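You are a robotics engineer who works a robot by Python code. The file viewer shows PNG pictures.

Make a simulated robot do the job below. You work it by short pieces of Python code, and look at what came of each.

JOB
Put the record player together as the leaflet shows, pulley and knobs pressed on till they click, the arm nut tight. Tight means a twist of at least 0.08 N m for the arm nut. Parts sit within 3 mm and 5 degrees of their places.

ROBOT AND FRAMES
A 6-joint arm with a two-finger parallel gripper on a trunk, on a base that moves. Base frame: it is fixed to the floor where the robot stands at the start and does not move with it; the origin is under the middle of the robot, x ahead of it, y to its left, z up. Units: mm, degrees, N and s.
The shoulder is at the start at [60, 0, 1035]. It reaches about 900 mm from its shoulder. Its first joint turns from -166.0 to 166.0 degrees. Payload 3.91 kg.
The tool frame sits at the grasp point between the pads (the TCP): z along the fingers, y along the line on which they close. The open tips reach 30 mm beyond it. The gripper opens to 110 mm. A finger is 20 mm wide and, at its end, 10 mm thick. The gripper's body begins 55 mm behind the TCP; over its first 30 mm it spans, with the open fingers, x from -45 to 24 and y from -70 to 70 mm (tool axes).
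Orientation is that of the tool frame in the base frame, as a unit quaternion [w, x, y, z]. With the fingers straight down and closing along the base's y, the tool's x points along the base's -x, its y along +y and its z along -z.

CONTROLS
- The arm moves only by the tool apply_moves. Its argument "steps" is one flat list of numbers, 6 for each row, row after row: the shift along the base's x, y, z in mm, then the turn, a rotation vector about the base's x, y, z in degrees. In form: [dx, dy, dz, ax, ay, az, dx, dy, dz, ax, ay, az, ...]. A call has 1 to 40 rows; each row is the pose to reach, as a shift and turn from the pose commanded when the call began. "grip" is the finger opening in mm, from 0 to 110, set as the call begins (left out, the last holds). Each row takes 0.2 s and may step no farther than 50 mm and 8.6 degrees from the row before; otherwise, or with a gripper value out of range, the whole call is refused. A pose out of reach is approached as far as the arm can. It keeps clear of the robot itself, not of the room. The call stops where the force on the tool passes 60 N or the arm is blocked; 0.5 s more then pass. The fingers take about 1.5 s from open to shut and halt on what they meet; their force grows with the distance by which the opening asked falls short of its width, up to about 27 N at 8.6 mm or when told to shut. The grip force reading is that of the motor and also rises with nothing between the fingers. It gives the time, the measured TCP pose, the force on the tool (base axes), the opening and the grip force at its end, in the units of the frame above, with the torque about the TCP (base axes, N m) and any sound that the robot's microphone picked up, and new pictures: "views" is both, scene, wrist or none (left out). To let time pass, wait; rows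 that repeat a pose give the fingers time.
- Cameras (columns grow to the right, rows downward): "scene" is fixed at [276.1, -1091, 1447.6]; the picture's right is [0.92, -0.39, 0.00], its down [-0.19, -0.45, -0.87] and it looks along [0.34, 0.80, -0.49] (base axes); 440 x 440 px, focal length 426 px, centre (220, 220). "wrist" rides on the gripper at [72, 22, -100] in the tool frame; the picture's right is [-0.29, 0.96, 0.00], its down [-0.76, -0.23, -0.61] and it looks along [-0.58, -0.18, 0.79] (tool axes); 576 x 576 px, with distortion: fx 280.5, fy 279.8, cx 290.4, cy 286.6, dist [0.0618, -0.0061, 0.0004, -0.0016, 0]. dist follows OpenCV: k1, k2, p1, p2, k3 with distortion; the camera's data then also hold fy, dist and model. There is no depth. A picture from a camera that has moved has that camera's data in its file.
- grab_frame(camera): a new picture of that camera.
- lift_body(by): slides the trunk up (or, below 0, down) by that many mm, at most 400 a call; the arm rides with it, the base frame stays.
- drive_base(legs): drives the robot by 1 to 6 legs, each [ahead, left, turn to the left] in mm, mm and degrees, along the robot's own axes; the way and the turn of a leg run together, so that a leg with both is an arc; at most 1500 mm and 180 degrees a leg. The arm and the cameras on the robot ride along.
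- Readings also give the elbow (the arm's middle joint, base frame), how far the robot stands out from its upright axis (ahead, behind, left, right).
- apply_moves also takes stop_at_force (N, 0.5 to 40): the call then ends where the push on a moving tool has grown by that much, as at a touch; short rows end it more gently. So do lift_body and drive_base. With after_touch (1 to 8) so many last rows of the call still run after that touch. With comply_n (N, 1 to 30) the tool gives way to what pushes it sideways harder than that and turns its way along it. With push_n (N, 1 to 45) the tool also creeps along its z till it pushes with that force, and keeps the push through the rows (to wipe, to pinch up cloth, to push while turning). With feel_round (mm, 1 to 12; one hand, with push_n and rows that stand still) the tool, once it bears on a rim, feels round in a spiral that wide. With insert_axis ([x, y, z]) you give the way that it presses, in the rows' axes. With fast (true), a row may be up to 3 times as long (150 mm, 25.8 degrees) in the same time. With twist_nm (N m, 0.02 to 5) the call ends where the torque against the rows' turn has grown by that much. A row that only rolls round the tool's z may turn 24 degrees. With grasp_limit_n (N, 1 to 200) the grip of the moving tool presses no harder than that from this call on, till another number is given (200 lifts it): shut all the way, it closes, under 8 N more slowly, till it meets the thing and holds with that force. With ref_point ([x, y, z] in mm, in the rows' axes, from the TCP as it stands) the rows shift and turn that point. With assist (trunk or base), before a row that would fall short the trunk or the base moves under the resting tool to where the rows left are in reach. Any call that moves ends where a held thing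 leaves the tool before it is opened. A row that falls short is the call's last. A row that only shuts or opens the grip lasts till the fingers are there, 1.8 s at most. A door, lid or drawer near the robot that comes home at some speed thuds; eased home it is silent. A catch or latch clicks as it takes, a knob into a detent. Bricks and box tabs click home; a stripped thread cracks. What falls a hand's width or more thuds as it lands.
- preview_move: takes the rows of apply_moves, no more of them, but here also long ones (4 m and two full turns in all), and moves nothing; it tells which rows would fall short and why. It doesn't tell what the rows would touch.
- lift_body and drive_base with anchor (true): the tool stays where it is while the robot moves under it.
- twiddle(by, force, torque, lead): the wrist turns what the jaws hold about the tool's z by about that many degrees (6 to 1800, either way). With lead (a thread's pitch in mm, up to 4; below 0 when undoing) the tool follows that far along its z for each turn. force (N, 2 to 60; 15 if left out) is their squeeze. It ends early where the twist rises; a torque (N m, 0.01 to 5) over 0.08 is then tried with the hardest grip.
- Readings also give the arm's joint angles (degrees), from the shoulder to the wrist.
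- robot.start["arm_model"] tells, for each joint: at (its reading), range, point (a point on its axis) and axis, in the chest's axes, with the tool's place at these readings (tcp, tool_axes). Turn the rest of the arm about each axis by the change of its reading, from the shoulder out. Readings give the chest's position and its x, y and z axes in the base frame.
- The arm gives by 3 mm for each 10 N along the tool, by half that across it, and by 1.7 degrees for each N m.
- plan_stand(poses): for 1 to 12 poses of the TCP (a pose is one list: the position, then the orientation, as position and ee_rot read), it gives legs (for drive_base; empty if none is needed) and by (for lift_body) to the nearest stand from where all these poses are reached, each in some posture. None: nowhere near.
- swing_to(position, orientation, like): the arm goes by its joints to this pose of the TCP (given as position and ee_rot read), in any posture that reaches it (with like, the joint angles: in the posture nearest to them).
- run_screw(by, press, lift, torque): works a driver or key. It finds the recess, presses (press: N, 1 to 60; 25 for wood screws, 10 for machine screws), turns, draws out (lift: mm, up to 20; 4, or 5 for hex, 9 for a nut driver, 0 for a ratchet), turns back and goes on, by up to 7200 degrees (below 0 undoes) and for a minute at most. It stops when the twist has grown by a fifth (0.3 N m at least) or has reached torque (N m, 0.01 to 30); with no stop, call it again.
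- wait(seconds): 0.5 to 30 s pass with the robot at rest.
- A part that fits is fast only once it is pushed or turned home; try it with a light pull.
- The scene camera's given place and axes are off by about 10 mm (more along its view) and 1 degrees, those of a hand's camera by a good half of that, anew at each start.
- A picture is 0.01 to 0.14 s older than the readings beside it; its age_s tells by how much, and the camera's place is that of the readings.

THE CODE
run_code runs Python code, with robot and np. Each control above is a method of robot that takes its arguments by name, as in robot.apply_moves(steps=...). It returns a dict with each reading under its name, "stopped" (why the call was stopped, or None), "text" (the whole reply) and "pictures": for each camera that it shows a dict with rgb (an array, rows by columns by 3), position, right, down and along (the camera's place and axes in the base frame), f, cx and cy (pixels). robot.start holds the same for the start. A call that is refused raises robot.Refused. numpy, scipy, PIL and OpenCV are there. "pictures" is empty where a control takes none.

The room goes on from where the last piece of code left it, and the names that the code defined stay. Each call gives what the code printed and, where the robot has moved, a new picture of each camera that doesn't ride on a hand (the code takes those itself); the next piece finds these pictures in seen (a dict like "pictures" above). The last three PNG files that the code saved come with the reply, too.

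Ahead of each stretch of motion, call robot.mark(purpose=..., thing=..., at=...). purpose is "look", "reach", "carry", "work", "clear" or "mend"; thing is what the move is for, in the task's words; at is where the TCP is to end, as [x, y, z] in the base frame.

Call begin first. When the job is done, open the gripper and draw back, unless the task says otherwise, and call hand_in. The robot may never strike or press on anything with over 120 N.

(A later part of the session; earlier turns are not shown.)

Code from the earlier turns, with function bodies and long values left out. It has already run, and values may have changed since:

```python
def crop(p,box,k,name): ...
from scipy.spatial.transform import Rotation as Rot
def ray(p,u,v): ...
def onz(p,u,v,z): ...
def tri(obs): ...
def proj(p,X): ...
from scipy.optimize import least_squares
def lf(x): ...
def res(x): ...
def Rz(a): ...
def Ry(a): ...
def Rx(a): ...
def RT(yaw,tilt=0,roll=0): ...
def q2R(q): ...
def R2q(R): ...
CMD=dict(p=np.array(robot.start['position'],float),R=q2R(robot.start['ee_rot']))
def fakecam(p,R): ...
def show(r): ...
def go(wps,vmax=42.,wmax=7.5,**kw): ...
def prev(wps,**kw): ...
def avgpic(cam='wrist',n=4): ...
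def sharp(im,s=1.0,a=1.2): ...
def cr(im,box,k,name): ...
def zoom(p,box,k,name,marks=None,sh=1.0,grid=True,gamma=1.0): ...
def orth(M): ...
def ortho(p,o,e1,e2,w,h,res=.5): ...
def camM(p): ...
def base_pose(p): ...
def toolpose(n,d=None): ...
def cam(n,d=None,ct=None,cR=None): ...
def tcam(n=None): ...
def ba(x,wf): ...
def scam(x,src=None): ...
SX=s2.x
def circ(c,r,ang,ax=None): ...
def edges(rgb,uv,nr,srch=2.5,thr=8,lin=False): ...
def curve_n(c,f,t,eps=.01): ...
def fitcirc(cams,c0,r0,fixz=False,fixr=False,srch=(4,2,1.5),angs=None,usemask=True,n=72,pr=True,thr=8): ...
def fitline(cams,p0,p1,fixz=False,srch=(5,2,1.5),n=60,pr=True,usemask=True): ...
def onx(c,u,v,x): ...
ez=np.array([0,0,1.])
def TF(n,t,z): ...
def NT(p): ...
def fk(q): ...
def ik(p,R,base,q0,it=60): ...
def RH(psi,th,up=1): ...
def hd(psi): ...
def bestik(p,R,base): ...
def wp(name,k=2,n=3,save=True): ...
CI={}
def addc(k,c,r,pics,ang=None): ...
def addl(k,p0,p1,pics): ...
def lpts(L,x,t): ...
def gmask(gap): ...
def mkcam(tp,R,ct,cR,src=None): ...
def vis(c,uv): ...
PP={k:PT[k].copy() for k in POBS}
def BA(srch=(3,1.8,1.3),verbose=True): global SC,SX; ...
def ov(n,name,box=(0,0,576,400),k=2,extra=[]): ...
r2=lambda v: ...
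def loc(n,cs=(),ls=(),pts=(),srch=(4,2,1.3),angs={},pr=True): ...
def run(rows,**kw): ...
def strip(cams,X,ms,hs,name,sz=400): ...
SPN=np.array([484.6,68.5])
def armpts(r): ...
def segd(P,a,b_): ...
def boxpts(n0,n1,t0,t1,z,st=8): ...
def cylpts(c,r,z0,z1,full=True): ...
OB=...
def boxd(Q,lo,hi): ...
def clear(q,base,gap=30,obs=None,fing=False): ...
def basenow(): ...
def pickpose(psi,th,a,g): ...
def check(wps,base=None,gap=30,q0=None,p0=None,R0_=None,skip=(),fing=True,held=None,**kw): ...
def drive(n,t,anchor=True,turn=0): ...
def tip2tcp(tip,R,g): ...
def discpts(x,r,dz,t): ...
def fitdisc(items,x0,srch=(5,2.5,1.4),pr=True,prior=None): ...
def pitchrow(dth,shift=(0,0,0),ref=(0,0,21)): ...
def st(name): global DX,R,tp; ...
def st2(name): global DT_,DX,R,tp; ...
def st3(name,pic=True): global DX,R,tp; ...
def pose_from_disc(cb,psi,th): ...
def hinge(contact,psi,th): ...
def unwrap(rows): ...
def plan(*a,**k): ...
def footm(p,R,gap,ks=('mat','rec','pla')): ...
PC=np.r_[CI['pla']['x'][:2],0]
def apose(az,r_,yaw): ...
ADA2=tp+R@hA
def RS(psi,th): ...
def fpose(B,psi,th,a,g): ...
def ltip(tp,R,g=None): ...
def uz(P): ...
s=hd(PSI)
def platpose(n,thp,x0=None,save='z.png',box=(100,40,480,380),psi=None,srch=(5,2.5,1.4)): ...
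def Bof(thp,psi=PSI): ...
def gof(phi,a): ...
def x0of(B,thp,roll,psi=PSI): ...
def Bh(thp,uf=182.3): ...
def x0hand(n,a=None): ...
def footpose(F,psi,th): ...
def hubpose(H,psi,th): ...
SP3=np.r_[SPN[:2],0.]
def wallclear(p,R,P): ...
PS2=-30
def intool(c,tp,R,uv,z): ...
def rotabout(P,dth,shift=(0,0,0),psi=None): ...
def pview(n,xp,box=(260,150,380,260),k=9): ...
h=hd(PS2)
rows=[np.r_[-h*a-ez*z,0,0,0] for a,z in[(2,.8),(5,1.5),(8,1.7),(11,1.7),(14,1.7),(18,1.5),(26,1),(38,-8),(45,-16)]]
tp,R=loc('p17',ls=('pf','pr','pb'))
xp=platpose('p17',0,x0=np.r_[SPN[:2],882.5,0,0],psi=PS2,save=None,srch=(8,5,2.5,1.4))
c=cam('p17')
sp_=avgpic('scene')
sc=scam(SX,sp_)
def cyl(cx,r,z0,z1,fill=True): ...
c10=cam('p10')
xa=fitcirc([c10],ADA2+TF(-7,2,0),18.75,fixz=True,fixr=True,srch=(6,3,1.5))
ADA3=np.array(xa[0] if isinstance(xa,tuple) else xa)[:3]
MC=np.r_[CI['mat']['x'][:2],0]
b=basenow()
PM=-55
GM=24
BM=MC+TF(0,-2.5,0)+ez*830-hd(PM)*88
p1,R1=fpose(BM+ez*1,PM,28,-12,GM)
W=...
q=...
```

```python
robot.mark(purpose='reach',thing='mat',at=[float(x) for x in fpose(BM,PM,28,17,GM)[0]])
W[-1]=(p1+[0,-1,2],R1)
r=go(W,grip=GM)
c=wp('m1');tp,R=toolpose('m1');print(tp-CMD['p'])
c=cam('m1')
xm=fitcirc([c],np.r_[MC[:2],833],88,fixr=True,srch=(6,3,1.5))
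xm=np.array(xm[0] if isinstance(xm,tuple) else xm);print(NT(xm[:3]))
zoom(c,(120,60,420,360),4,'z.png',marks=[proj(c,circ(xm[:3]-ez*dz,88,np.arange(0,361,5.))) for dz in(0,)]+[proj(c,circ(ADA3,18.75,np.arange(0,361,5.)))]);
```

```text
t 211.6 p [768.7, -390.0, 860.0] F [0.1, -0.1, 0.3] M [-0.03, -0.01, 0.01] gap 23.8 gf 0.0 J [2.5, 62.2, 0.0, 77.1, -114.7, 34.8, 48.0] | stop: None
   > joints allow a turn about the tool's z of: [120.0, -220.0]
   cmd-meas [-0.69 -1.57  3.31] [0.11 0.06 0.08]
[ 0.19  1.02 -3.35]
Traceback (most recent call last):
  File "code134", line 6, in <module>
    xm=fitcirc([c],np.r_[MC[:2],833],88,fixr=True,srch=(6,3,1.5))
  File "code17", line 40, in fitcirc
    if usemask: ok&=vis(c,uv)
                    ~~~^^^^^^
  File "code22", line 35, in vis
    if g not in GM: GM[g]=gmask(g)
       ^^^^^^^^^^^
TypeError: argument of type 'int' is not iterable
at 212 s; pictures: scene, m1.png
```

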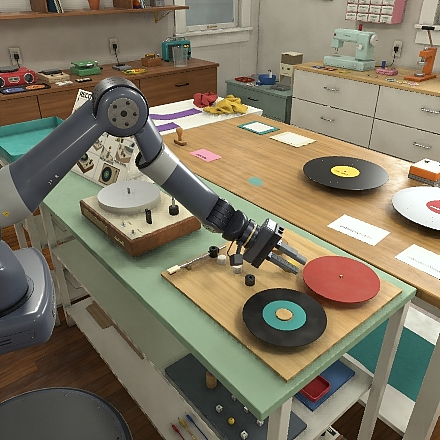

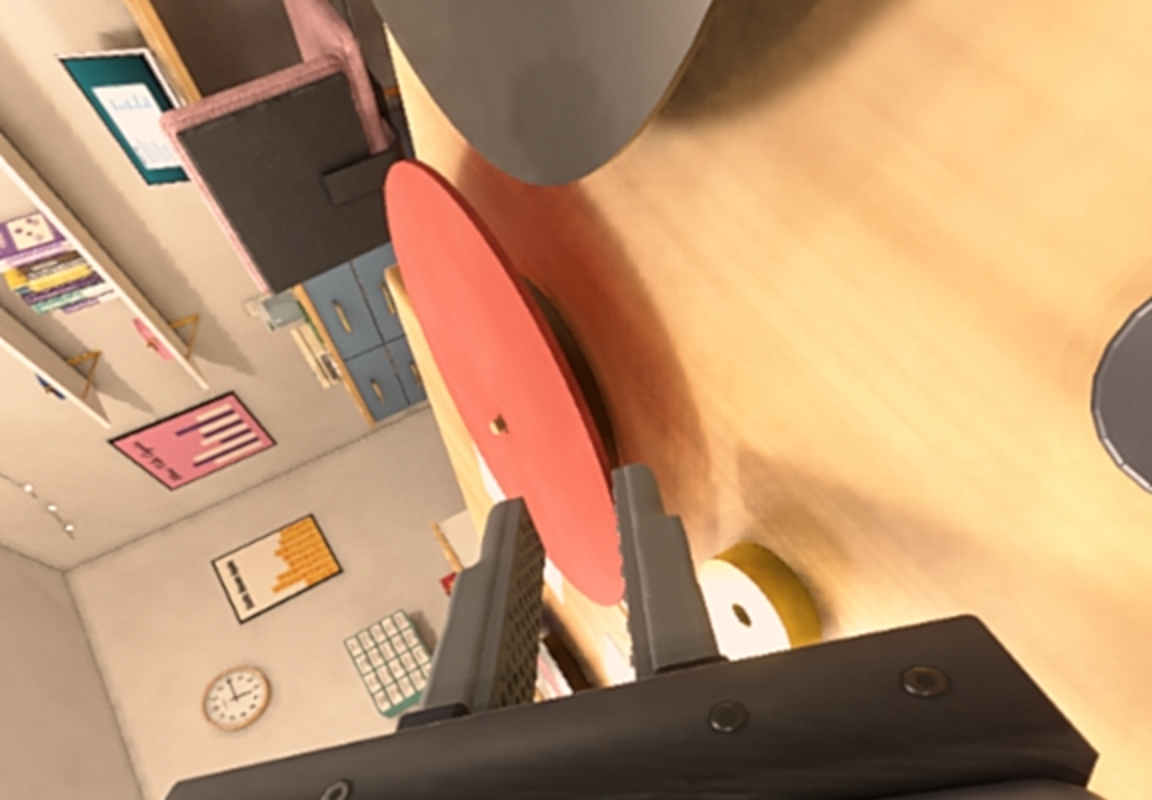

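```python
GM={};GAPM=24
c=cam('m1')
xm=fitcirc([c],np.r_[MC[:2],833],88,fixr=True,srch=(6,3,1.5))
xm=np.array(xm[0] if isinstance(xm,tuple) else xm);print(NT(xm[:3]))
zoom(c,(170,60,420,340),4,'z.png',marks=[proj(c,circ(xm[:3]-ez*dz,88,np.arange(0,361,5.))) for dz in(0,)]+[proj(c,circ(ADA3,18.75,np.arange(0,361,5.)))]);
zoom(c,(230,120,320,240),9,'z2.png');
```

```text
c [862.82, -463.65, 833.12] dia 176.00 med 0.18 [52]
[ 688.35 -696.86  833.12]
at 212 s; pictures: z.png, z2.png
```

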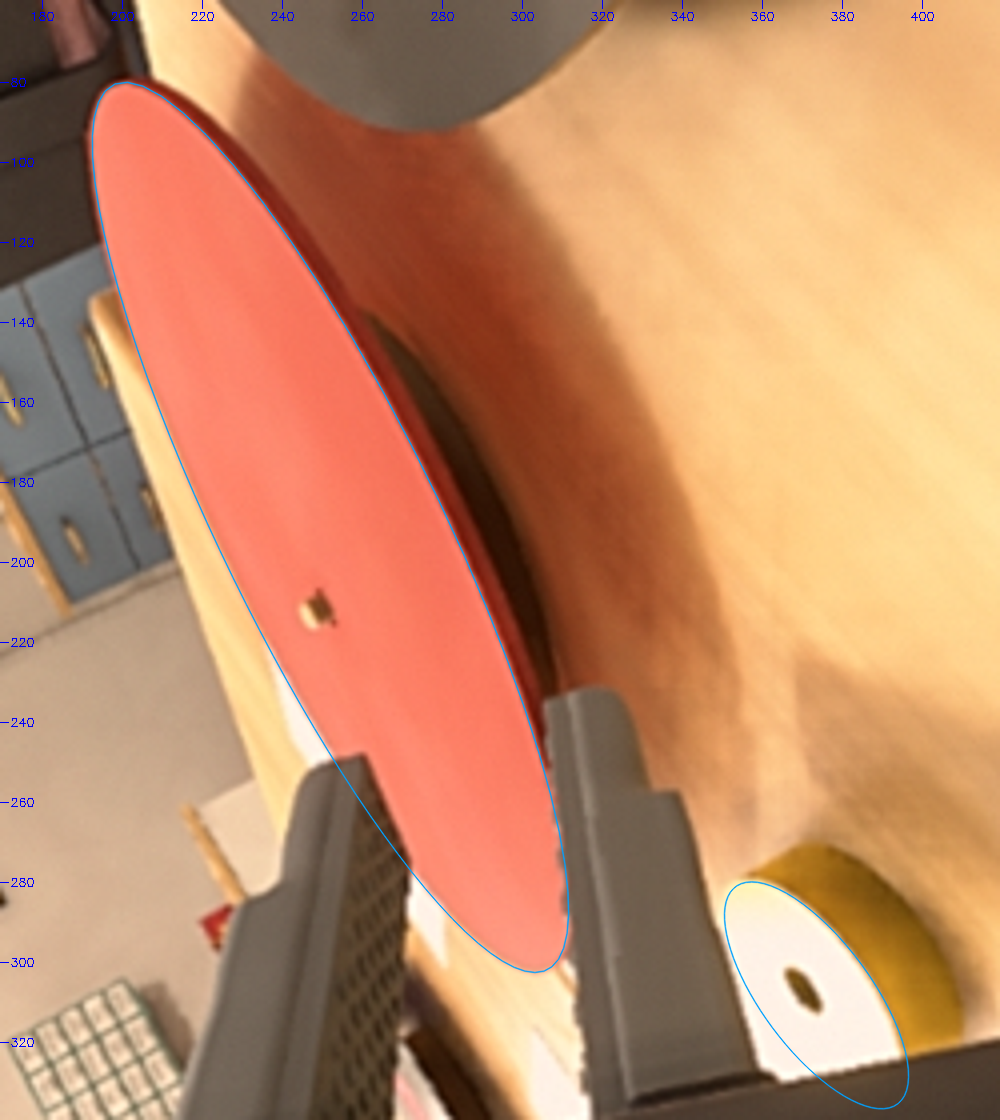

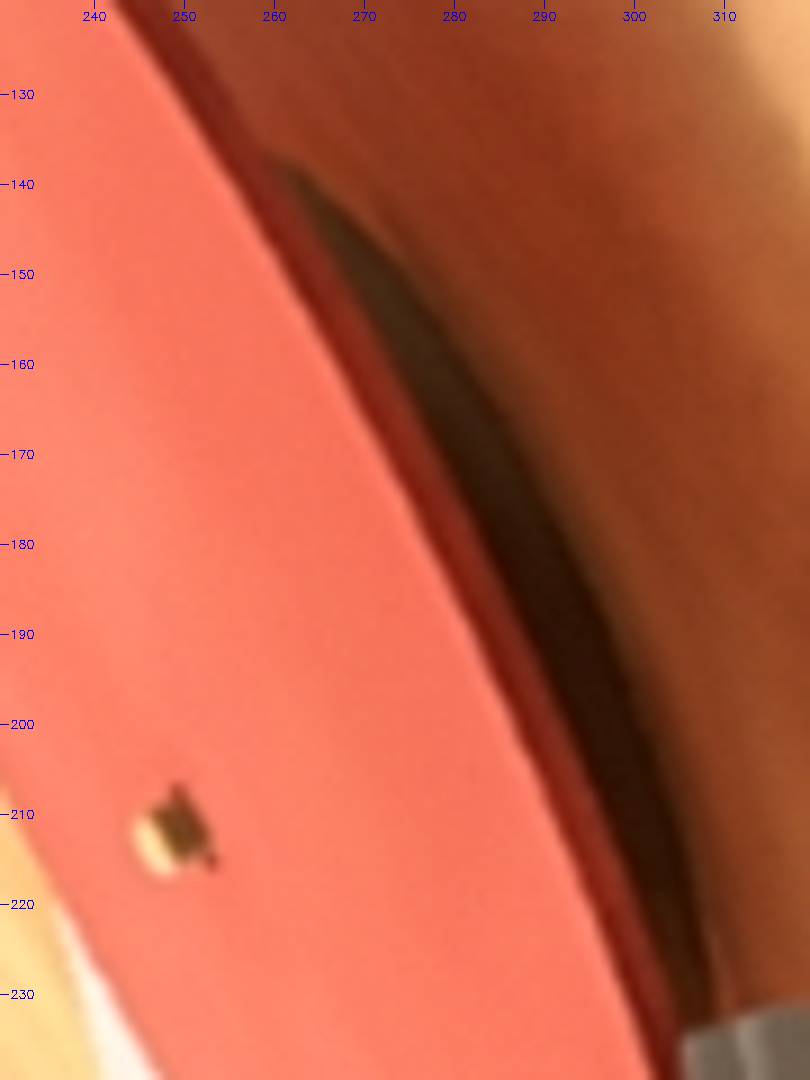

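```python
MC=np.r_[xm[:2],0];CI['mat']['x'][:3]=xm[:3]
print([r2(np.linalg.norm(np.array(onz(c,*uv,808.4))[:2]-MC[:2])) for uv in[(260,137.5),(290,173),(308,220)]])
BM=MC+ez*831-hd(PM)*88
off=CMD['p']-tp
W=[]
for dz,th,a in[(-2,28,-3),(-2.5,28,8),(-2,28,17.5),(3,26,17.5),(9,23,17.5)]:
    p,Rr=fpose(BM+ez*dz,PM,th,a,23.8);W.append((p+off,Rr))
r=go(W,vmax=9,wmax=3,stop_at_force=4)
c=wp('m2');tp,R=toolpose('m2')
def discpose(n,x0,r_,psi,box=(170,40,420,340),srch=(6,3,1.5),an=None,save='z.png',k=4):
    c=cam(n);x=fitdisc([(c,r_,0,an)],np.array(x0,float),srch=srch);tp,R=toolpose(n)
    Rm=Rot.from_rotvec(np.radians([x[3],x[4],0])).as_matrix();ax=np.cross(ez,hd(psi))
    print('tilt',r2([x[3:5]@ax[:2],x[3:5]@hd(psi)[:2]]),'centre in tool',r2(R.T@(x[:3]-tp)),'normal in tool',(R.T@Rm[:,2]).round(3).tolist())
    if save: zoom(c,box,k,save,marks=[proj(c,discpts(x,r_,0,np.arange(0,361,5.)))])
    return x
xd=discpose('m2',np.r_[MC[:2],837,(np.cross(ez,hd(PM))*3.5)[:2]],88,PM)
```

```text
[48.27, 49.65, 49.92]
t 213.7 p [790.2, -403.8, 856.8] F [0.0, -0.3, 0.6] M [0.03, 0.0, -0.03] gap 23.9 gf 0.4 J [3.4, 66.1, 0.0, 72.5, -120.4, 37.6, 51.8] | stop: None
   > joints allow a turn about the tool's z of: [120.0, -220.0]
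   cmd-meas [-2.42 -2.6   2.39] [ 0.03 -0.01  0.04]
disc [863.2, -463.66, 837.16, 1.76, 3.44] nt [ 688.71 -696.98  837.16] med 0.11 [70]
tilt [3.8, -0.72] centre in tool [2.2, -18.83, 94.77] normal in tool [-0.013, -0.944, -0.33]
at 214 s; pictures: scene, m2.png, z.png
```

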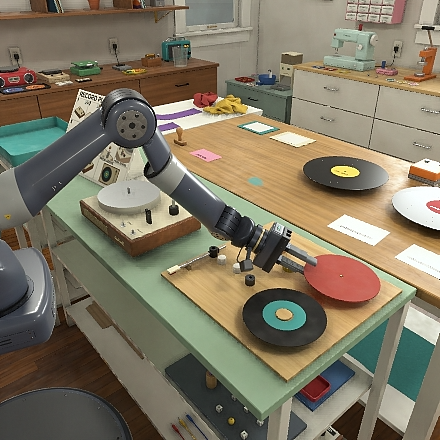

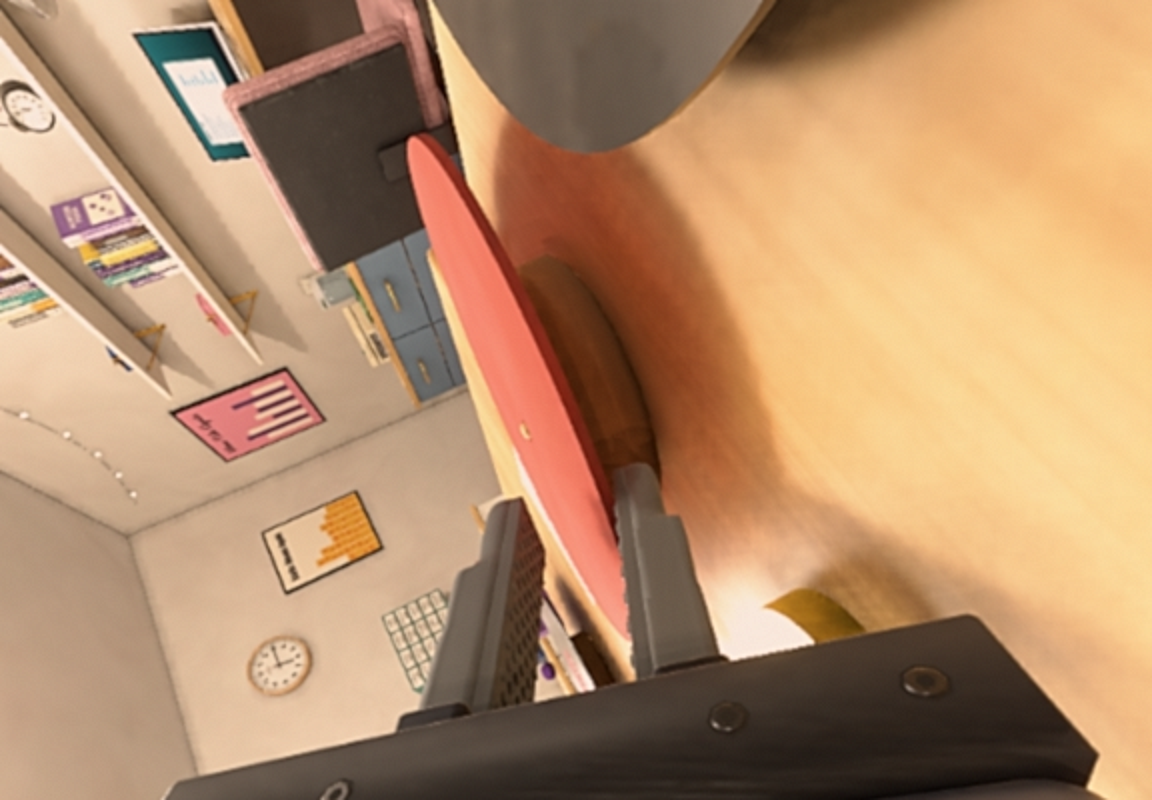

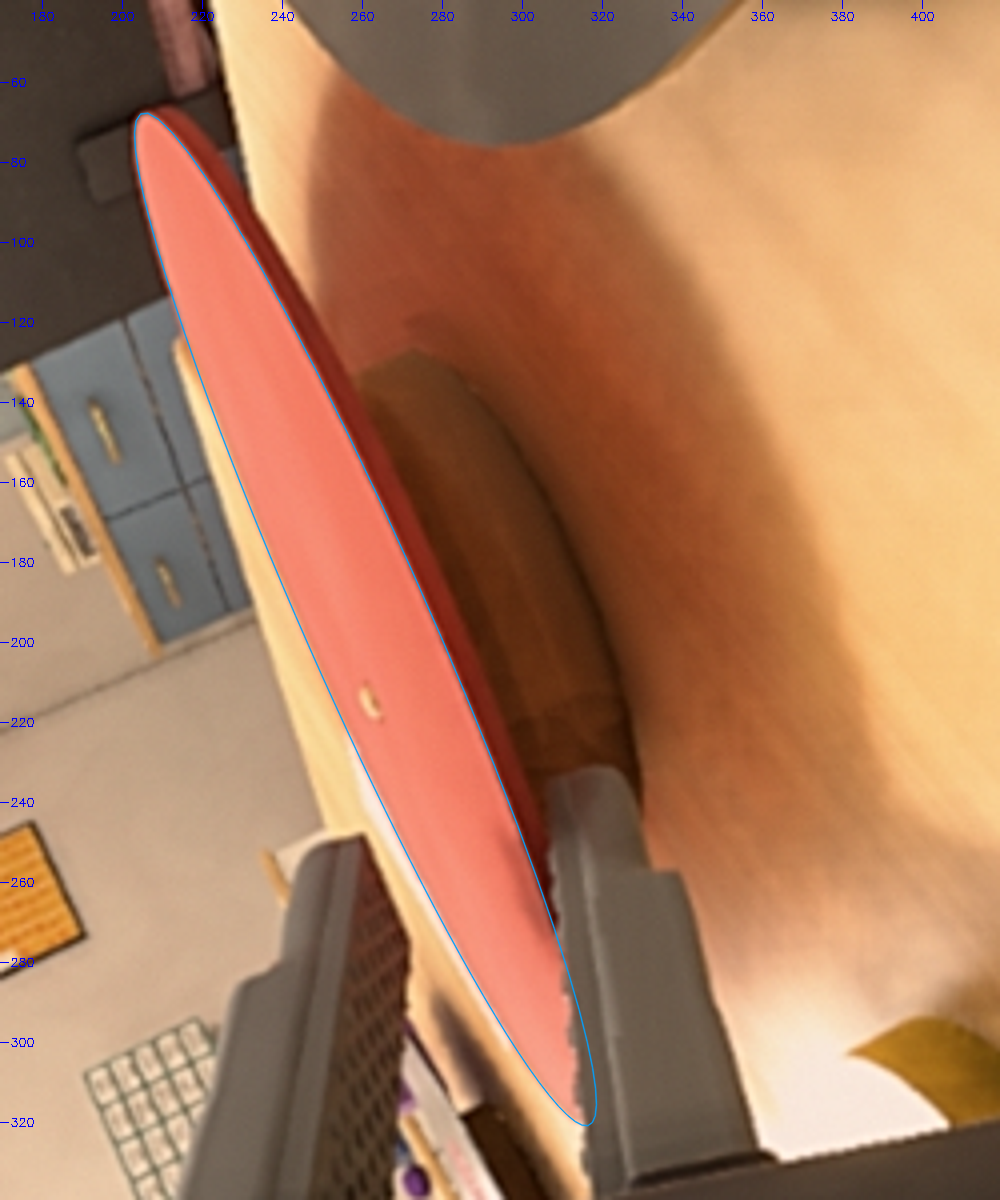

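```python
robot.mark(purpose='carry',thing='mat',at=[float(x) for x in SP3-hd(-15)*100+ez*895])
r=run([[0,0,0,0,0,0]],grip=0,grasp_limit_n=7)
off=np.array([-1.5,-1.5,2.5])
W=[]
for dz,th,g_,du in[(24,19,5,2),(36,15,2.5,2.5)]:
    p,Rr=fpose(BM+ez*dz+hd(PM)*du,PM,th,18,g_);W.append((p+off,Rr))
r=go(W,vmax=9,wmax=3)
W=[fpose(BM+ez*dz+hd(PM)*du,PM,th,18,2) for dz,th,du in[(50,14,2),(75,12,-8)]]
r=go(W,vmax=16,wmax=3,grip=0,grasp_limit_n=200)
c=wp('m3');tp,R=toolpose('m3')
def x0tool(n,ct):
    tp,R=toolpose(n);nr=-R[:,1];ax=np.cross(ez,nr);an=np.degrees(np.arccos(nr[2]));return np.r_[tp+R@np.array(ct,float),(ax/max(np.linalg.norm(ax),1e-9)*an)[:2]]
xd=discpose('m3',x0tool('m3',(2,1.2,100)),88,PM)
```

```text
t 216.1 p [787.3, -404.4, 857.1] F [1.1, -0.9, 2.3] M [-0.2, -0.25, 0.08] gap 7.2 gf 15.3 J [3.3, 66.1, 0.0, 73.0, -121.6, 38.5, 52.9] | stop: None
   > mean force: [0.12, 0.1, 0.32]
   > joints allow a turn about the tool's z of: [120.0, -220.0]
   cmd-meas [ 0.48 -2.    2.09] [ 0.6   0.48 -0.11]
t 218.2 p [783.8, -402.4, 871.6] F [-0.4, 0.1, 0.5] M [-0.05, -0.04, -0.09] gap 2.8 gf 7.5 J [2.7, 66.6, 0.0, 75.0, -129.2, 46.4, 60.1] | stop: None
   > joints allow a turn about the tool's z of: [110.0, -230.0]
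   cmd-meas [ 1.16 -3.31  2.21] [ 0.05  0.04 -0.12]
t 219.5 p [776.9, -396.4, 904.8] F [-0.8, 0.8, -1.7] M [0.02, 0.07, 0.0] gap 2.2 gf 26.7 J [1.9, 62.5, 0.0, 78.2, -129.6, 48.7, 60.3] | stop: None
   > joints allow a turn about the tool's z of: [110.0, -230.0]
   cmd-meas [ 1.07 -1.2   4.67] [-0.02 -0.   -0.12]
disc [840.94, -452.73, 885.51, 7.67, 9.82] nt [ 670.65 -679.99  885.51] med 0.10 [46]
tilt [12.46, 0.02] centre in tool [6.19, 1.84, 87.18] normal in tool [-0.0, -1.0, 0.008]
at 219 s; pictures: scene, m3.png, z.png
```

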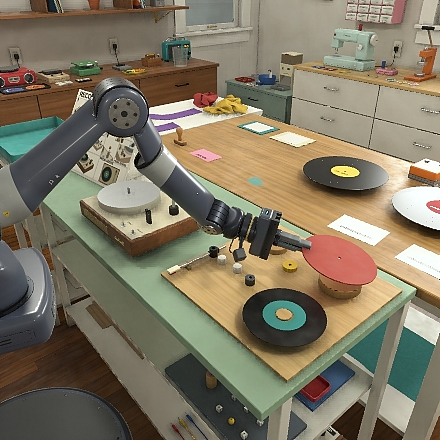

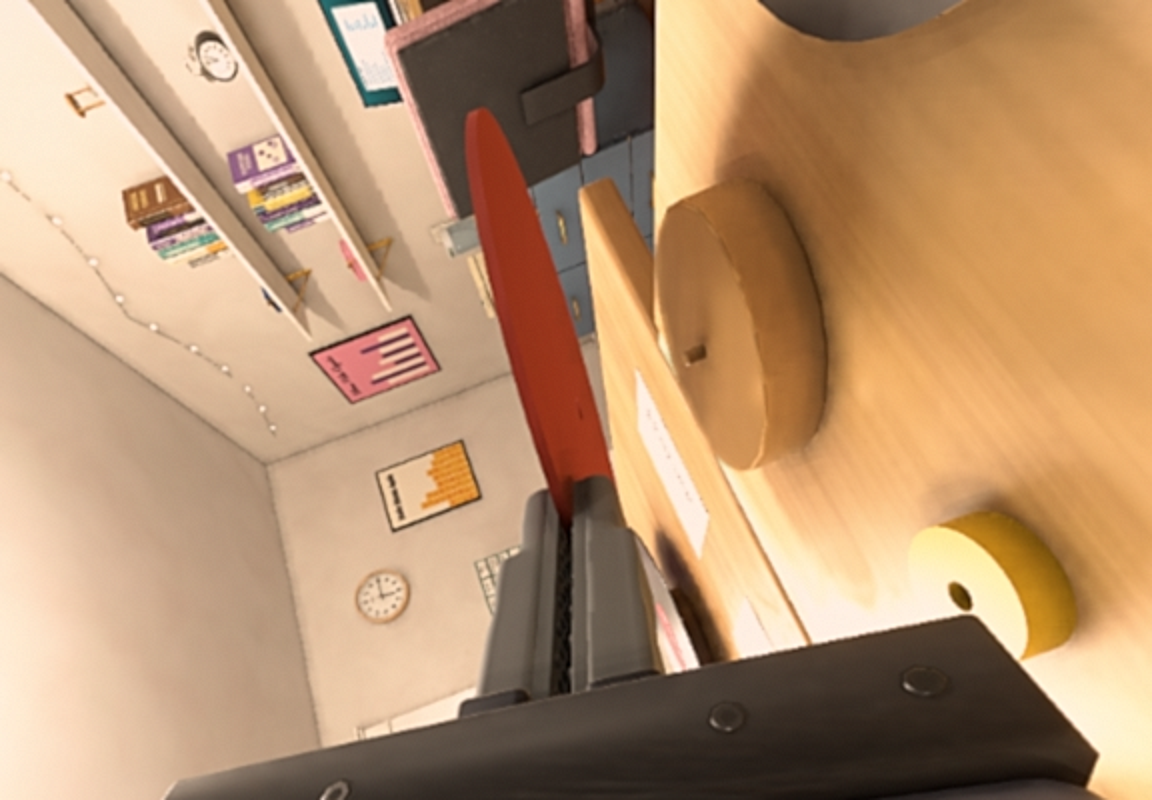

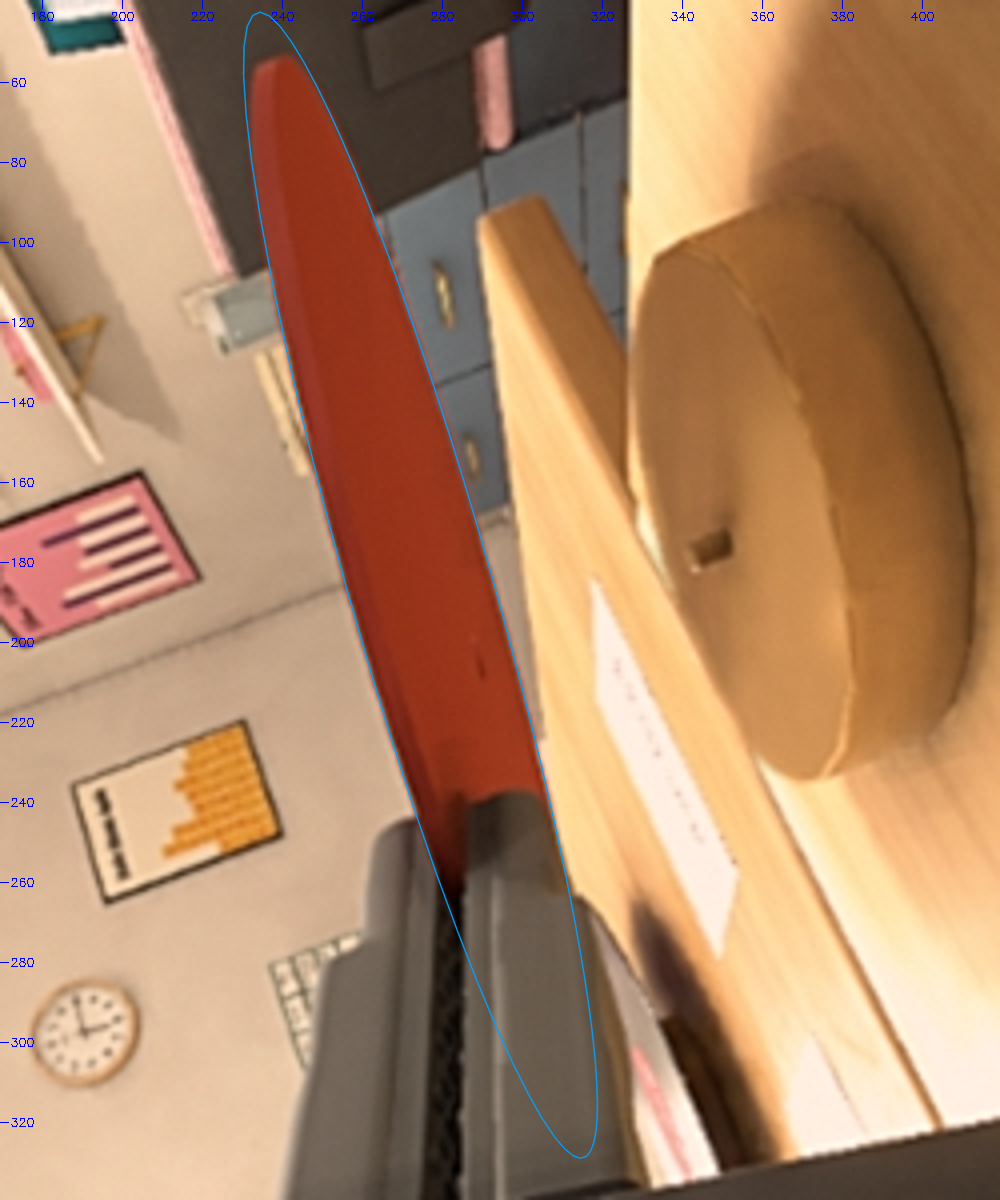

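```python
def inhand(n,r_,thk,x0,hole=None,srch=(6,3,1.5),box=(200,30,340,280),k=4,save='z.png',thr=6,inner=None):
    """x=[cx,cy,cz,ax,az] mid-plane centre in tool frame"""
    c=cam(n);tp,R=toolpose(n);x=np.array(x0,float);co=R.T@(c['position']-tp)
    def pts(x,t,side,rr=r_):
        Rm=Rot.from_rotvec(np.radians([x[3],0,x[4]])).as_matrix();a=np.radians(t)
        return (x[:3]+np.stack([rr*np.cos(a),side*thk/2+0*a,rr*np.sin(a)],1)@Rm.T)@R.T+tp
    t=np.arange(0,360,2.5)
    for sr in srch:
        a=np.radians(t);facing=((co[0]-x[0])*np.cos(a)+(co[2]-x[2])*np.sin(a))>r_;sg=np.sign(co[1]-x[1]);side=np.where(facing,-sg,sg)
        E=[]
        for sd in(-1,1):
            tt=t[side==sd];uv,nr=curve_n(c,lambda u:pts(x,u,sd),tt);e,ok=edges(c['rgb'],uv,nr,sr,thr);ok&=vis(c,uv);E.append((tt[ok],sd,e[ok],nr[ok],r_))
        def f(y):
            o=[((proj(c,pts(y,tt,sd,rr))-e)*nr).sum(1) for tt,sd,e,nr,rr in E]+[[y[1]/.5,y[3]/.7,y[4]/.7]]
            if hole is not None: o.append(3*(proj(c,pts(y,np.array([0.]),sg,0))[0]-hole))
            return np.concatenate(o)
        s_=least_squares(f,x,loss='cauchy',f_scale=.5);x=s_.x
    print('inhand',r2(x),'med %.2f'%np.median(abs(s_.fun)),[len(e[0]) for e in E])
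    if save: zoom(c,box,k,save,marks=[proj(c,pts(x,np.arange(0,361,4.),sd)) for sd in(-1,1)]+[proj(c,pts(x,np.arange(0,361,10.),sg,inner or 3.8))])
    return x
for thk in(2.2,3.2,2.7): hm=inhand('m3',88,thk,[2.5,0,100,0,0],hole=(289.5,205.5))
```

```text
inhand [2.78, 0.43, 96.91, -0.17, 0.01] med 0.17 [30, 60]
inhand [2.4, 0.29, 97.66, 0.16, 0.05] med 0.12 [30, 60]
inhand [2.57, 0.38, 97.27, -0.01, 0.02] med 0.14 [30, 60]
at 219 s; pictures: z.png
```

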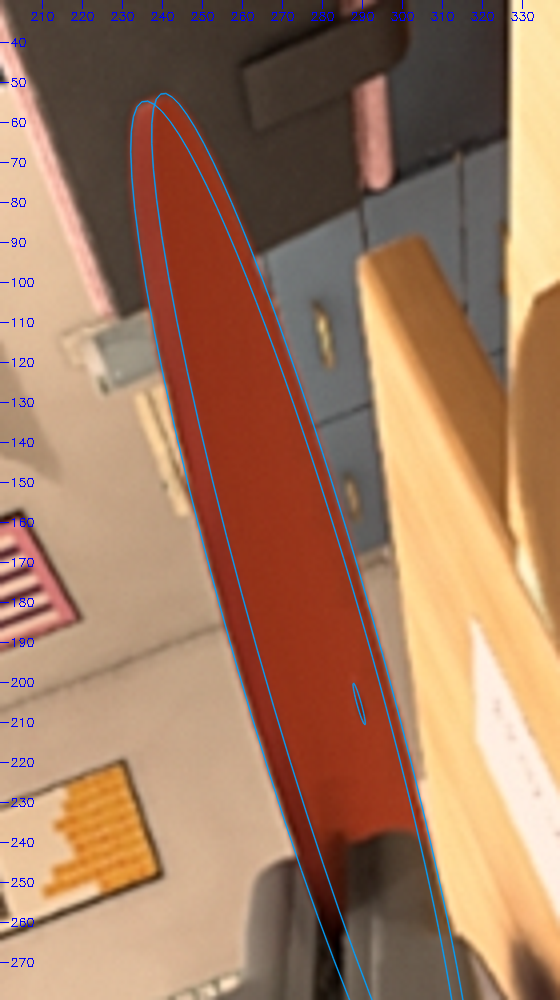

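```python
HM=np.array([2.5,1.7,98.0]);PS3=-15
OB.pop('mat',None);OB['matstand']=cyl(MC,50,808,830)
def holepose(H,psi,th,HM_=None):
    R=RS(psi,th);return np.array(H)-R@(HM if HM_ is None else HM_),R
W=[holepose(H,ps,th) for H,ps,th in[(TF(640,-610,935),-52,12),(TF(560,-400,965),-42,12),(TF(495,-190,965),-26,10),(SP3+TF(0,-25,935),-17,6),(SP3+ez*912,PS3,4)]]
q=check(W,gap=3,held=(HM-[0,1.4,0],np.array([0,1.,0]),88,1.5),vmax=36,wmax=6);prev(W,vmax=36,wmax=6)
p,Rr=holepose(SP3+ez*889,PS3,4);q,e=ik(p,Rr,b,q);print(q,{k:v for k,v in clear(q,b,7,fing=True).items() if v[0]<30})
```

```text
19 rows, ik err 0.0, max dq 6 end q [ -79.   55.  112. -102.   83.   77.] {'plinth': (33.4, 'body', 18), 'pivot': (33.9, 'held', 15), 'spindle': (10.6, 'held', 18), 'idler': (26.7, 'held', 18), 'platter': (22.8, 'fing', 18)}
every row is in reach
[ -78.39   59.08  111.09 -102.45   83.81   80.38] {'plinth': (21.6, 'fing'), 'platter': (-0.2, 'fing')}
at 219 s; pictures: scene
```

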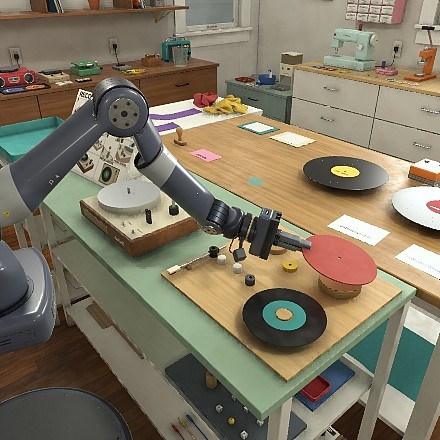

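```python
W[-1]=(W[-1][0]+[0,-2.5,-1],W[-1][1])
r=go(W,vmax=36,wmax=6)
c=wp('m4')
CI['pl2']={'x':np.r_[SPN[:2],882.1,92.]};CI['pl2b']={'x':np.r_[SPN[:2],860,92.]}
tp,R=toolpose('m4');print(tp-CMD['p'],'tip in tool',R.T@(PP['spt']-tp))
hm=inhand('m4',88,3,[2.5,0.3,97.5,0,0],save=None)
c=cam('m4')
zoom(c,(260,170,350,240),11,'z.png',marks=[proj(c,PP['spt']),proj(c,tp+R@HM),proj(c,circ(np.r_[SPN[:2],882.1],3.5,np.arange(0,361,20)))]);
```

```text
t 224.4 p [388.1, 64.6, 916.1] F [-0.3, -0.1, -0.6] M [0.03, 0.05, -0.02] gap 2.2 gf 27.5 J [-78.2, 55.4, 0.0, 112.6, -102.6, 83.4, 78.1] | stop: None
   > joints allow a turn about the tool's z of: [90.0, -250.0]
   cmd-meas [-1.17  0.32  3.43] [ 0.32  0.17 -0.15]
[ 0.63 -0.78 -3.73] tip in tool [-0.58  8.33 97.8 ]
inhand [2.33, -0.0, 100.64, -0.03, 0.02] med 0.06 [30, 59]
at 224 s; pictures: scene, m4.png, z.png
```

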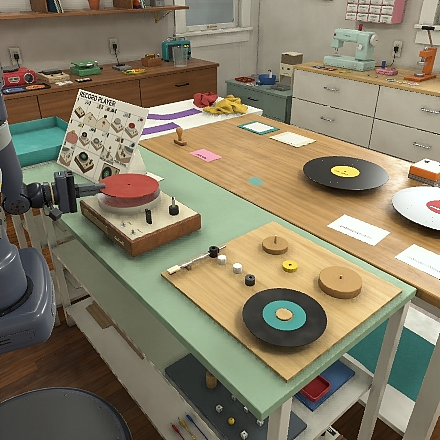

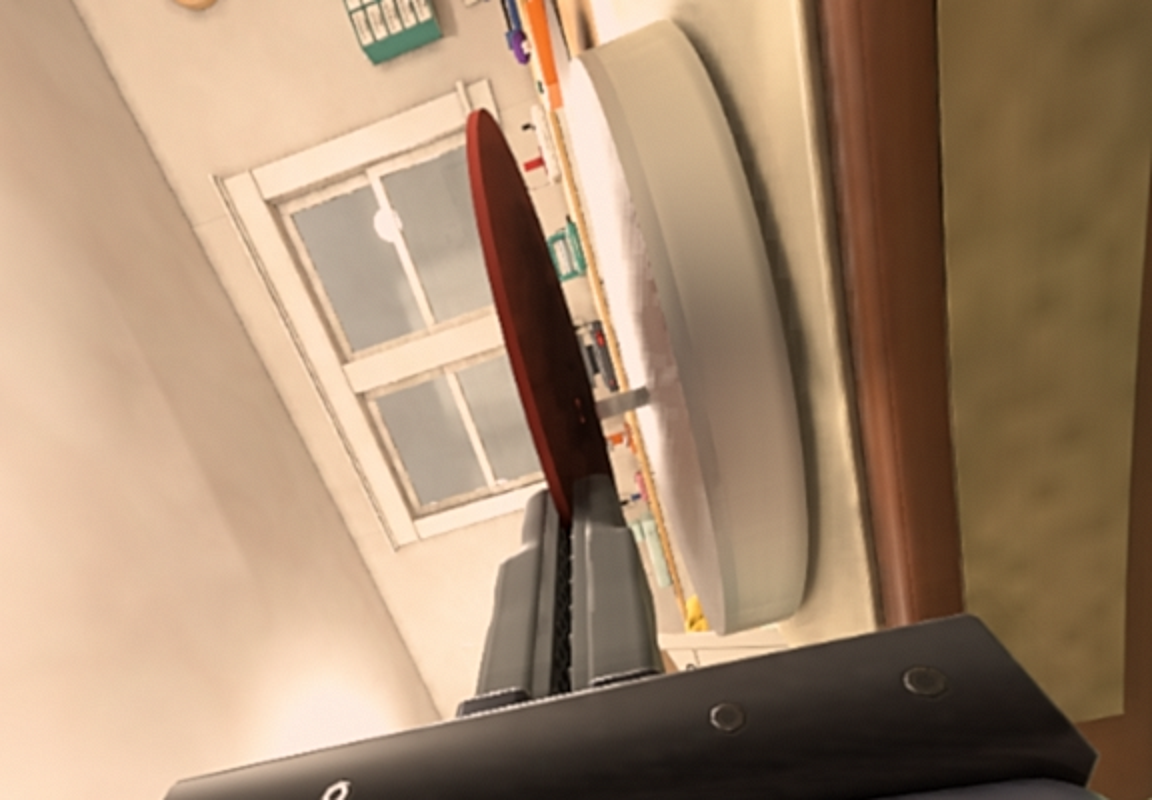

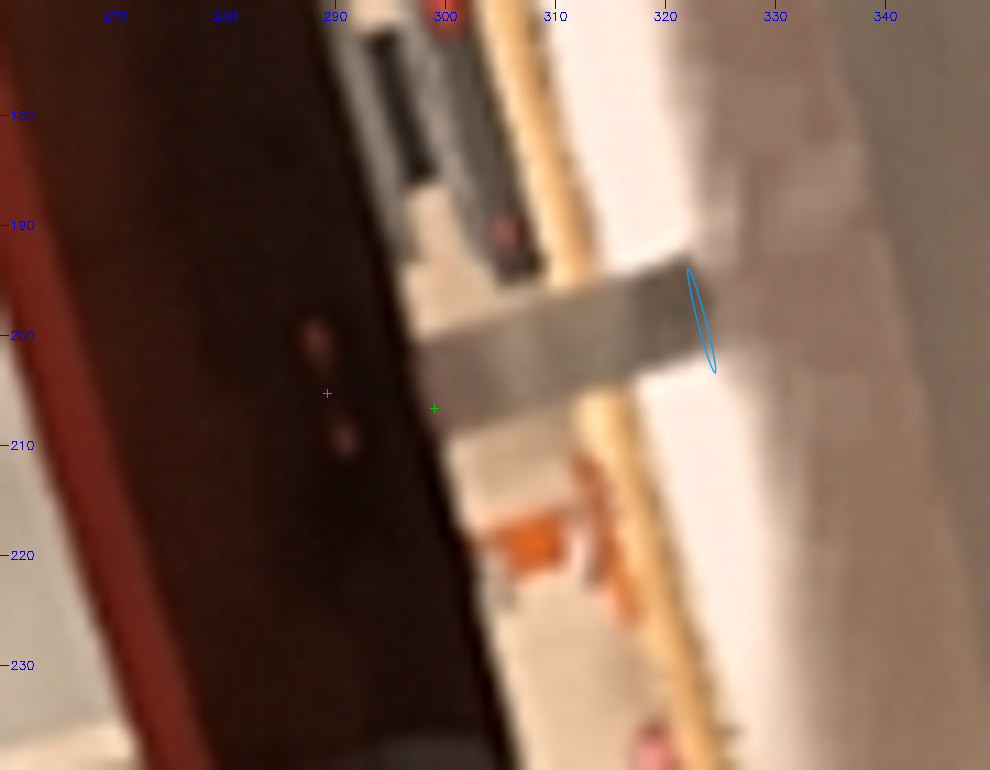

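```python
hm=inhand('m4',88,3,[2.3,0,100.5,0,0],hole=(289.6,204.7),save='z.png',srch=(3,1.5))
c=cam('m4');a0=np.degrees(np.arctan2(*(c['position']-SP3)[[1,0]]))
xq=fitdisc([(c,92,0,None),(c,92,-22.1,(a0-66,a0+66))],np.r_[SPN[:2],882.1,0,0],srch=(4,2,1.4))
print('platter centre in tool',R.T@(xq[:3]-tp),'tip',R.T@(xq[:3]+ez*18.7-tp),'nominal',R.T@(PP['spt']-tp))
print(proj(c,xq[:3]),intool(c,tp,R,(323,197.4),(R.T@(xq[:3]-tp))[2]),intool(c,tp,R,(289.6,204.7),hm[2]))
zoom(c,(270,0,420,330),3,'z2.png',marks=[proj(c,discpts(xq,92,dz,np.arange(0,361,4.))) for dz in(0,-22.1)]);
```

```text
inhand [2.27, 0.13, 99.65, 0.01, 0.01] med 0.07 [30, 60]
disc [484.85, 67.28, 881.93, 0.0, -0.16] nt [483.2  -78.27 881.93] med 0.13 [72, 58]
platter centre in tool [ 0.54 27.15 99.43] tip [ 0.64  8.49 98.15] nominal [-0.58  8.33 97.8 ]
[[323.09 196.92]] [ 0.22 27.   99.43] [ 2.21  1.86 99.65]
at 224 s; pictures: z.png, z2.png
```

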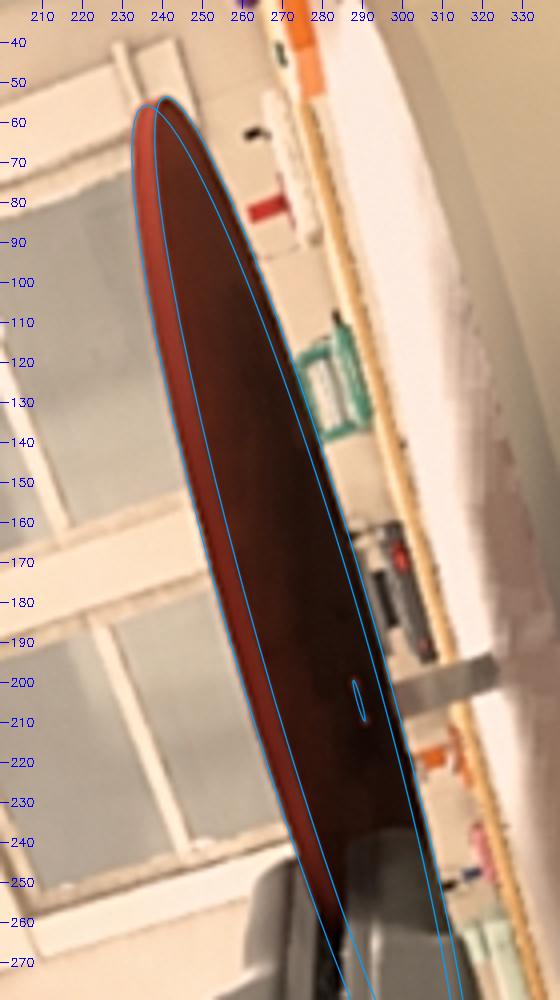

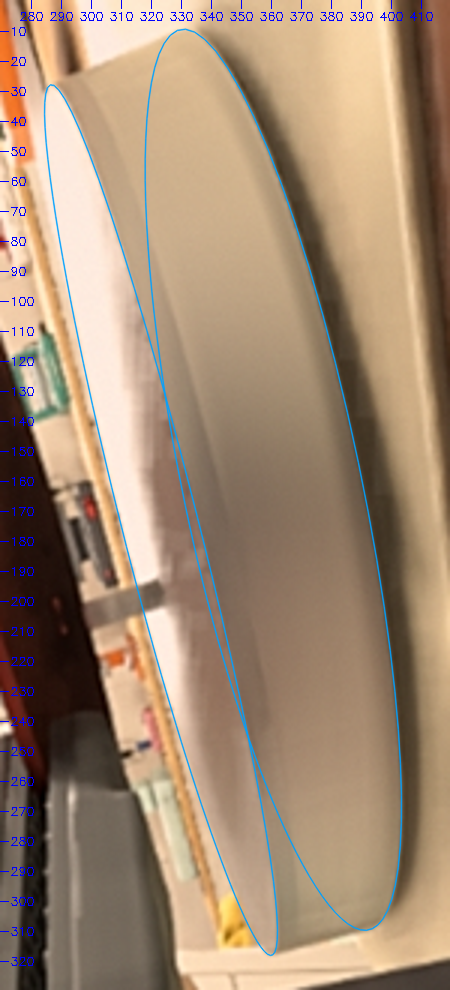

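```python
HM=np.array([2.2,1.7,99.7])
d=R@(np.array([0.4,8.5,98.1])-HM)+ez*2.5;print(d)
r=run([np.r_[d,0,0,0]])
def tipintool(n,z=882.1,dz=18.7):
    c=cam(n);tp,R=toolpose(n);a0=np.degrees(np.arctan2(*(c['position']-SP3)[[1,0]]))
    xq=fitdisc([(c,92,0,(a0-66,a0+66)),(c,92,-22.1,(a0-66,a0+66)),(c,92,0,(a0-110,a0-66)),(c,92,0,(a0+66,a0+110))],np.r_[SPN[:2],z,0,0],srch=(4,2,1.4))
    return R.T@(xq[:3]+ez*dz-tp),xq
c=wp('m5',save=False);tp,R=toolpose('m5');tt,xq=tipintool('m5');print(tt,R@(tt-HM))
c=cam('m5')
zoom(c,(260,170,350,240),11,'z.png',marks=[proj(c,tp+R@tt),proj(c,tp+R@HM),proj(c,circ(xq[:3],3.5,np.arange(0,361,20)))],gamma=.6);
```

```text
[-2.13  1.68 -4.18]
t 225.1 p [385.5, 66.8, 913.0] F [0.1, -0.8, -1.1] M [0.04, 0.07, 0.02] gap 2.2 gf 27.2 J [-78.7, 56.2, 0.0, 112.1, -102.1, 83.5, 78.3] | stop: None
   > joints allow a turn about the tool's z of: [90.0, -250.0]
   cmd-meas [-0.7  -0.2   2.35] [ 0.32  0.17 -0.15]
disc [485.24, 68.25, 882.23, -0.08, -0.17] nt [483.85 -77.44 882.23] med 0.15 [50, 59, 52, 55]
[  2.69   4.45 100.4 ] [ 0.53 -0.48 -2.79]
at 225 s; pictures: scene, z.png
```

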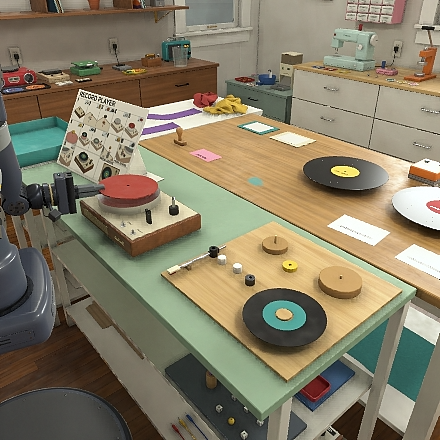

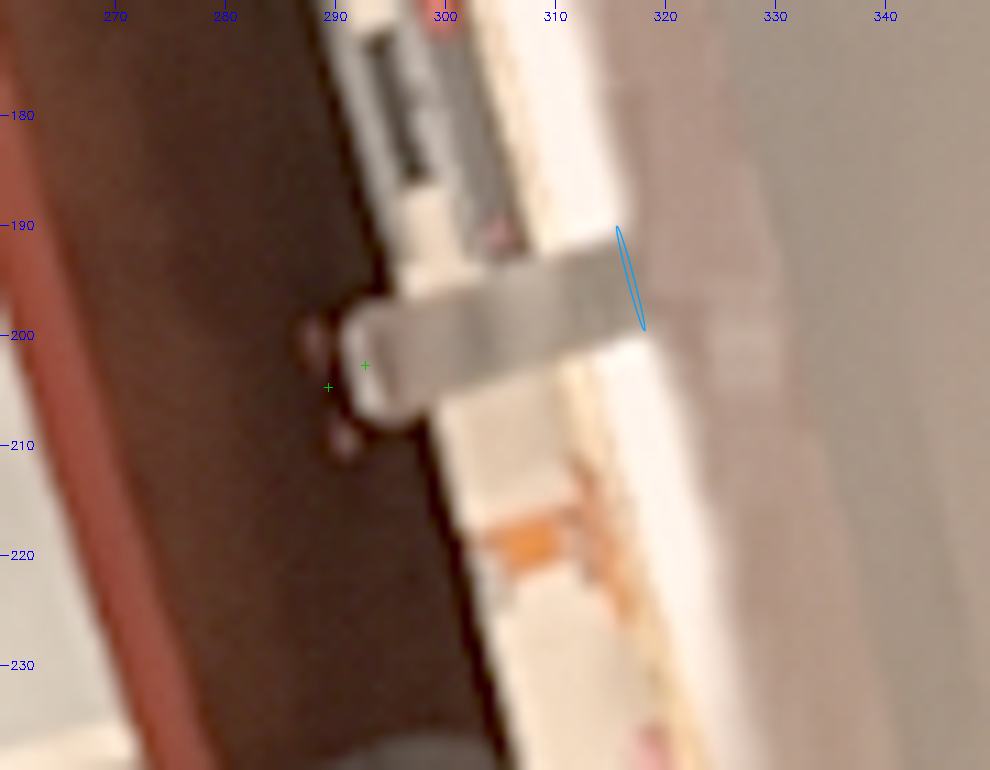

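```python
d=np.array([.3,-.3,0])
r=run([np.r_[d-ez*z,0,0,0] for z in(1.5,3.5,6,9,12.5)],stop_at_force=3)
c=wp('m6',save=False);tp,R=toolpose('m6');tt,xq=tipintool('m6');print(tt,R@(tt-HM),'hole z',(tp+R@HM)[2],'finger tip bottom',(tp+R@[0,11.1,30])[2])
c=cam('m6')
zoom(c,(200,20,400,300),4,'z.png',gamma=.7);
```

```text
t 226.3 p [384.1, 67.3, 908.5] F [1.6, -0.3, 1.3] M [0.02, -0.1, 0.01] gap 2.2 gf 26.8 J [-78.8, 57.2, 0.0, 111.6, -102.2, 84.1, 79.0] | stop: stopped in row 4: the force on the tool changed by as much as was asked; the commanded pose now lies on the row's line, as far along as the tool got
   > joints allow a turn about the tool's z of: [90.0, -250.0]
   > stopped in row 4: the force on the tool changed by as much as was asked; the commanded pose now lies on the row's line, as far along as the tool got
   cmd-meas [ 1.   -1.   -0.03] [ 0.19  0.62 -0.26]
disc [484.29, 68.07, 882.72, 0.29, -0.24] nt [482.9  -77.34 882.72] med 0.26 [50, 57, 54, 52]
[ 3.19  0.92 99.82] [ 0.2  -0.98  0.78] hole z 900.6366914273732 finger tip bottom 895.4144504522941
at 226 s; pictures: scene, z.png
```

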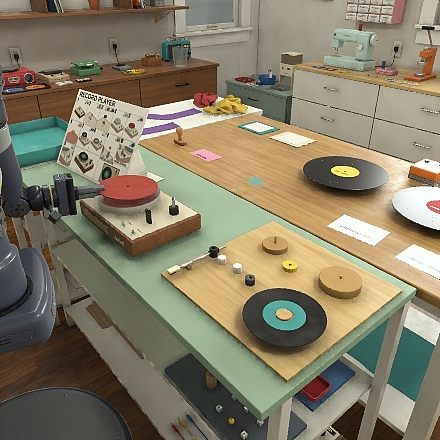

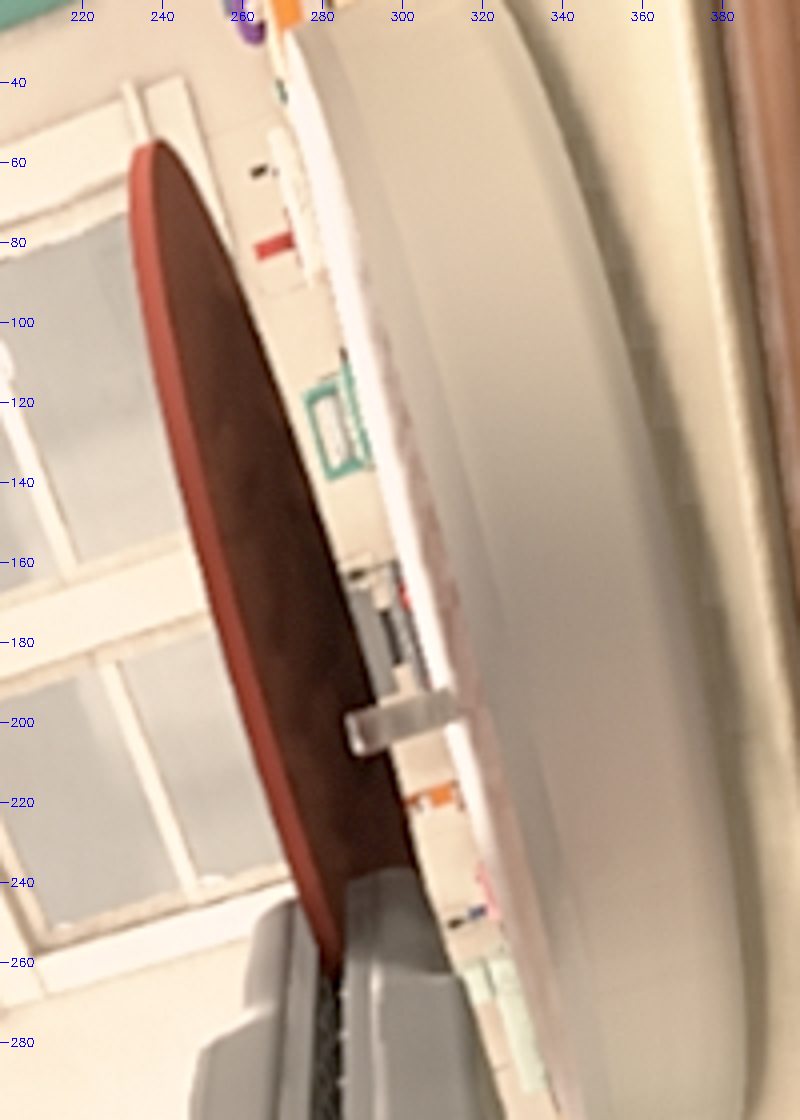

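```python
d=np.array([1.3,-.4,0])
r=run([np.r_[d*k-ez*z,0,0,0] for k,z in[(.7,0),(1,.5),(1,2),(1,4.5),(1,7),(1,9.5)]],stop_at_force=3.5)
c=wp('m7',save=False);tp,R=toolpose('m7');tt,xq=tipintool('m7');print(tt,R@(tt-HM),'hole z',(tp+R@HM)[2],'finger tip bottom',(tp+R@[0,11.1,30])[2])
c=cam('m7')
zoom(c,(200,20,400,300),4,'z.png',gamma=.7);
```

```text
t 228.0 p [386.3, 70.2, 900.7] F [-0.2, -1.0, -1.3] M [0.0, 0.05, -0.07] gap 2.2 gf 27.6 J [-78.6, 58.6, 0.0, 110.9, -102.0, 83.8, 79.7] | stop: None
   > joints allow a turn about the tool's z of: [90.0, -250.0]
   cmd-meas [ 0.1  -4.3  -1.73] [-0.07  0.1   0.15]
disc [486.32, 68.7, 882.14, -0.07, 0.01] nt [485.02 -77.33 882.14] med 0.08 [58, 53, 60, 60]
[ 3.13 -8.14 99.19] [ 0.2  -0.92  9.86] hole z 890.9854788338548 finger tip bottom 886.3844476852083
at 228 s; pictures: scene, z.png
```

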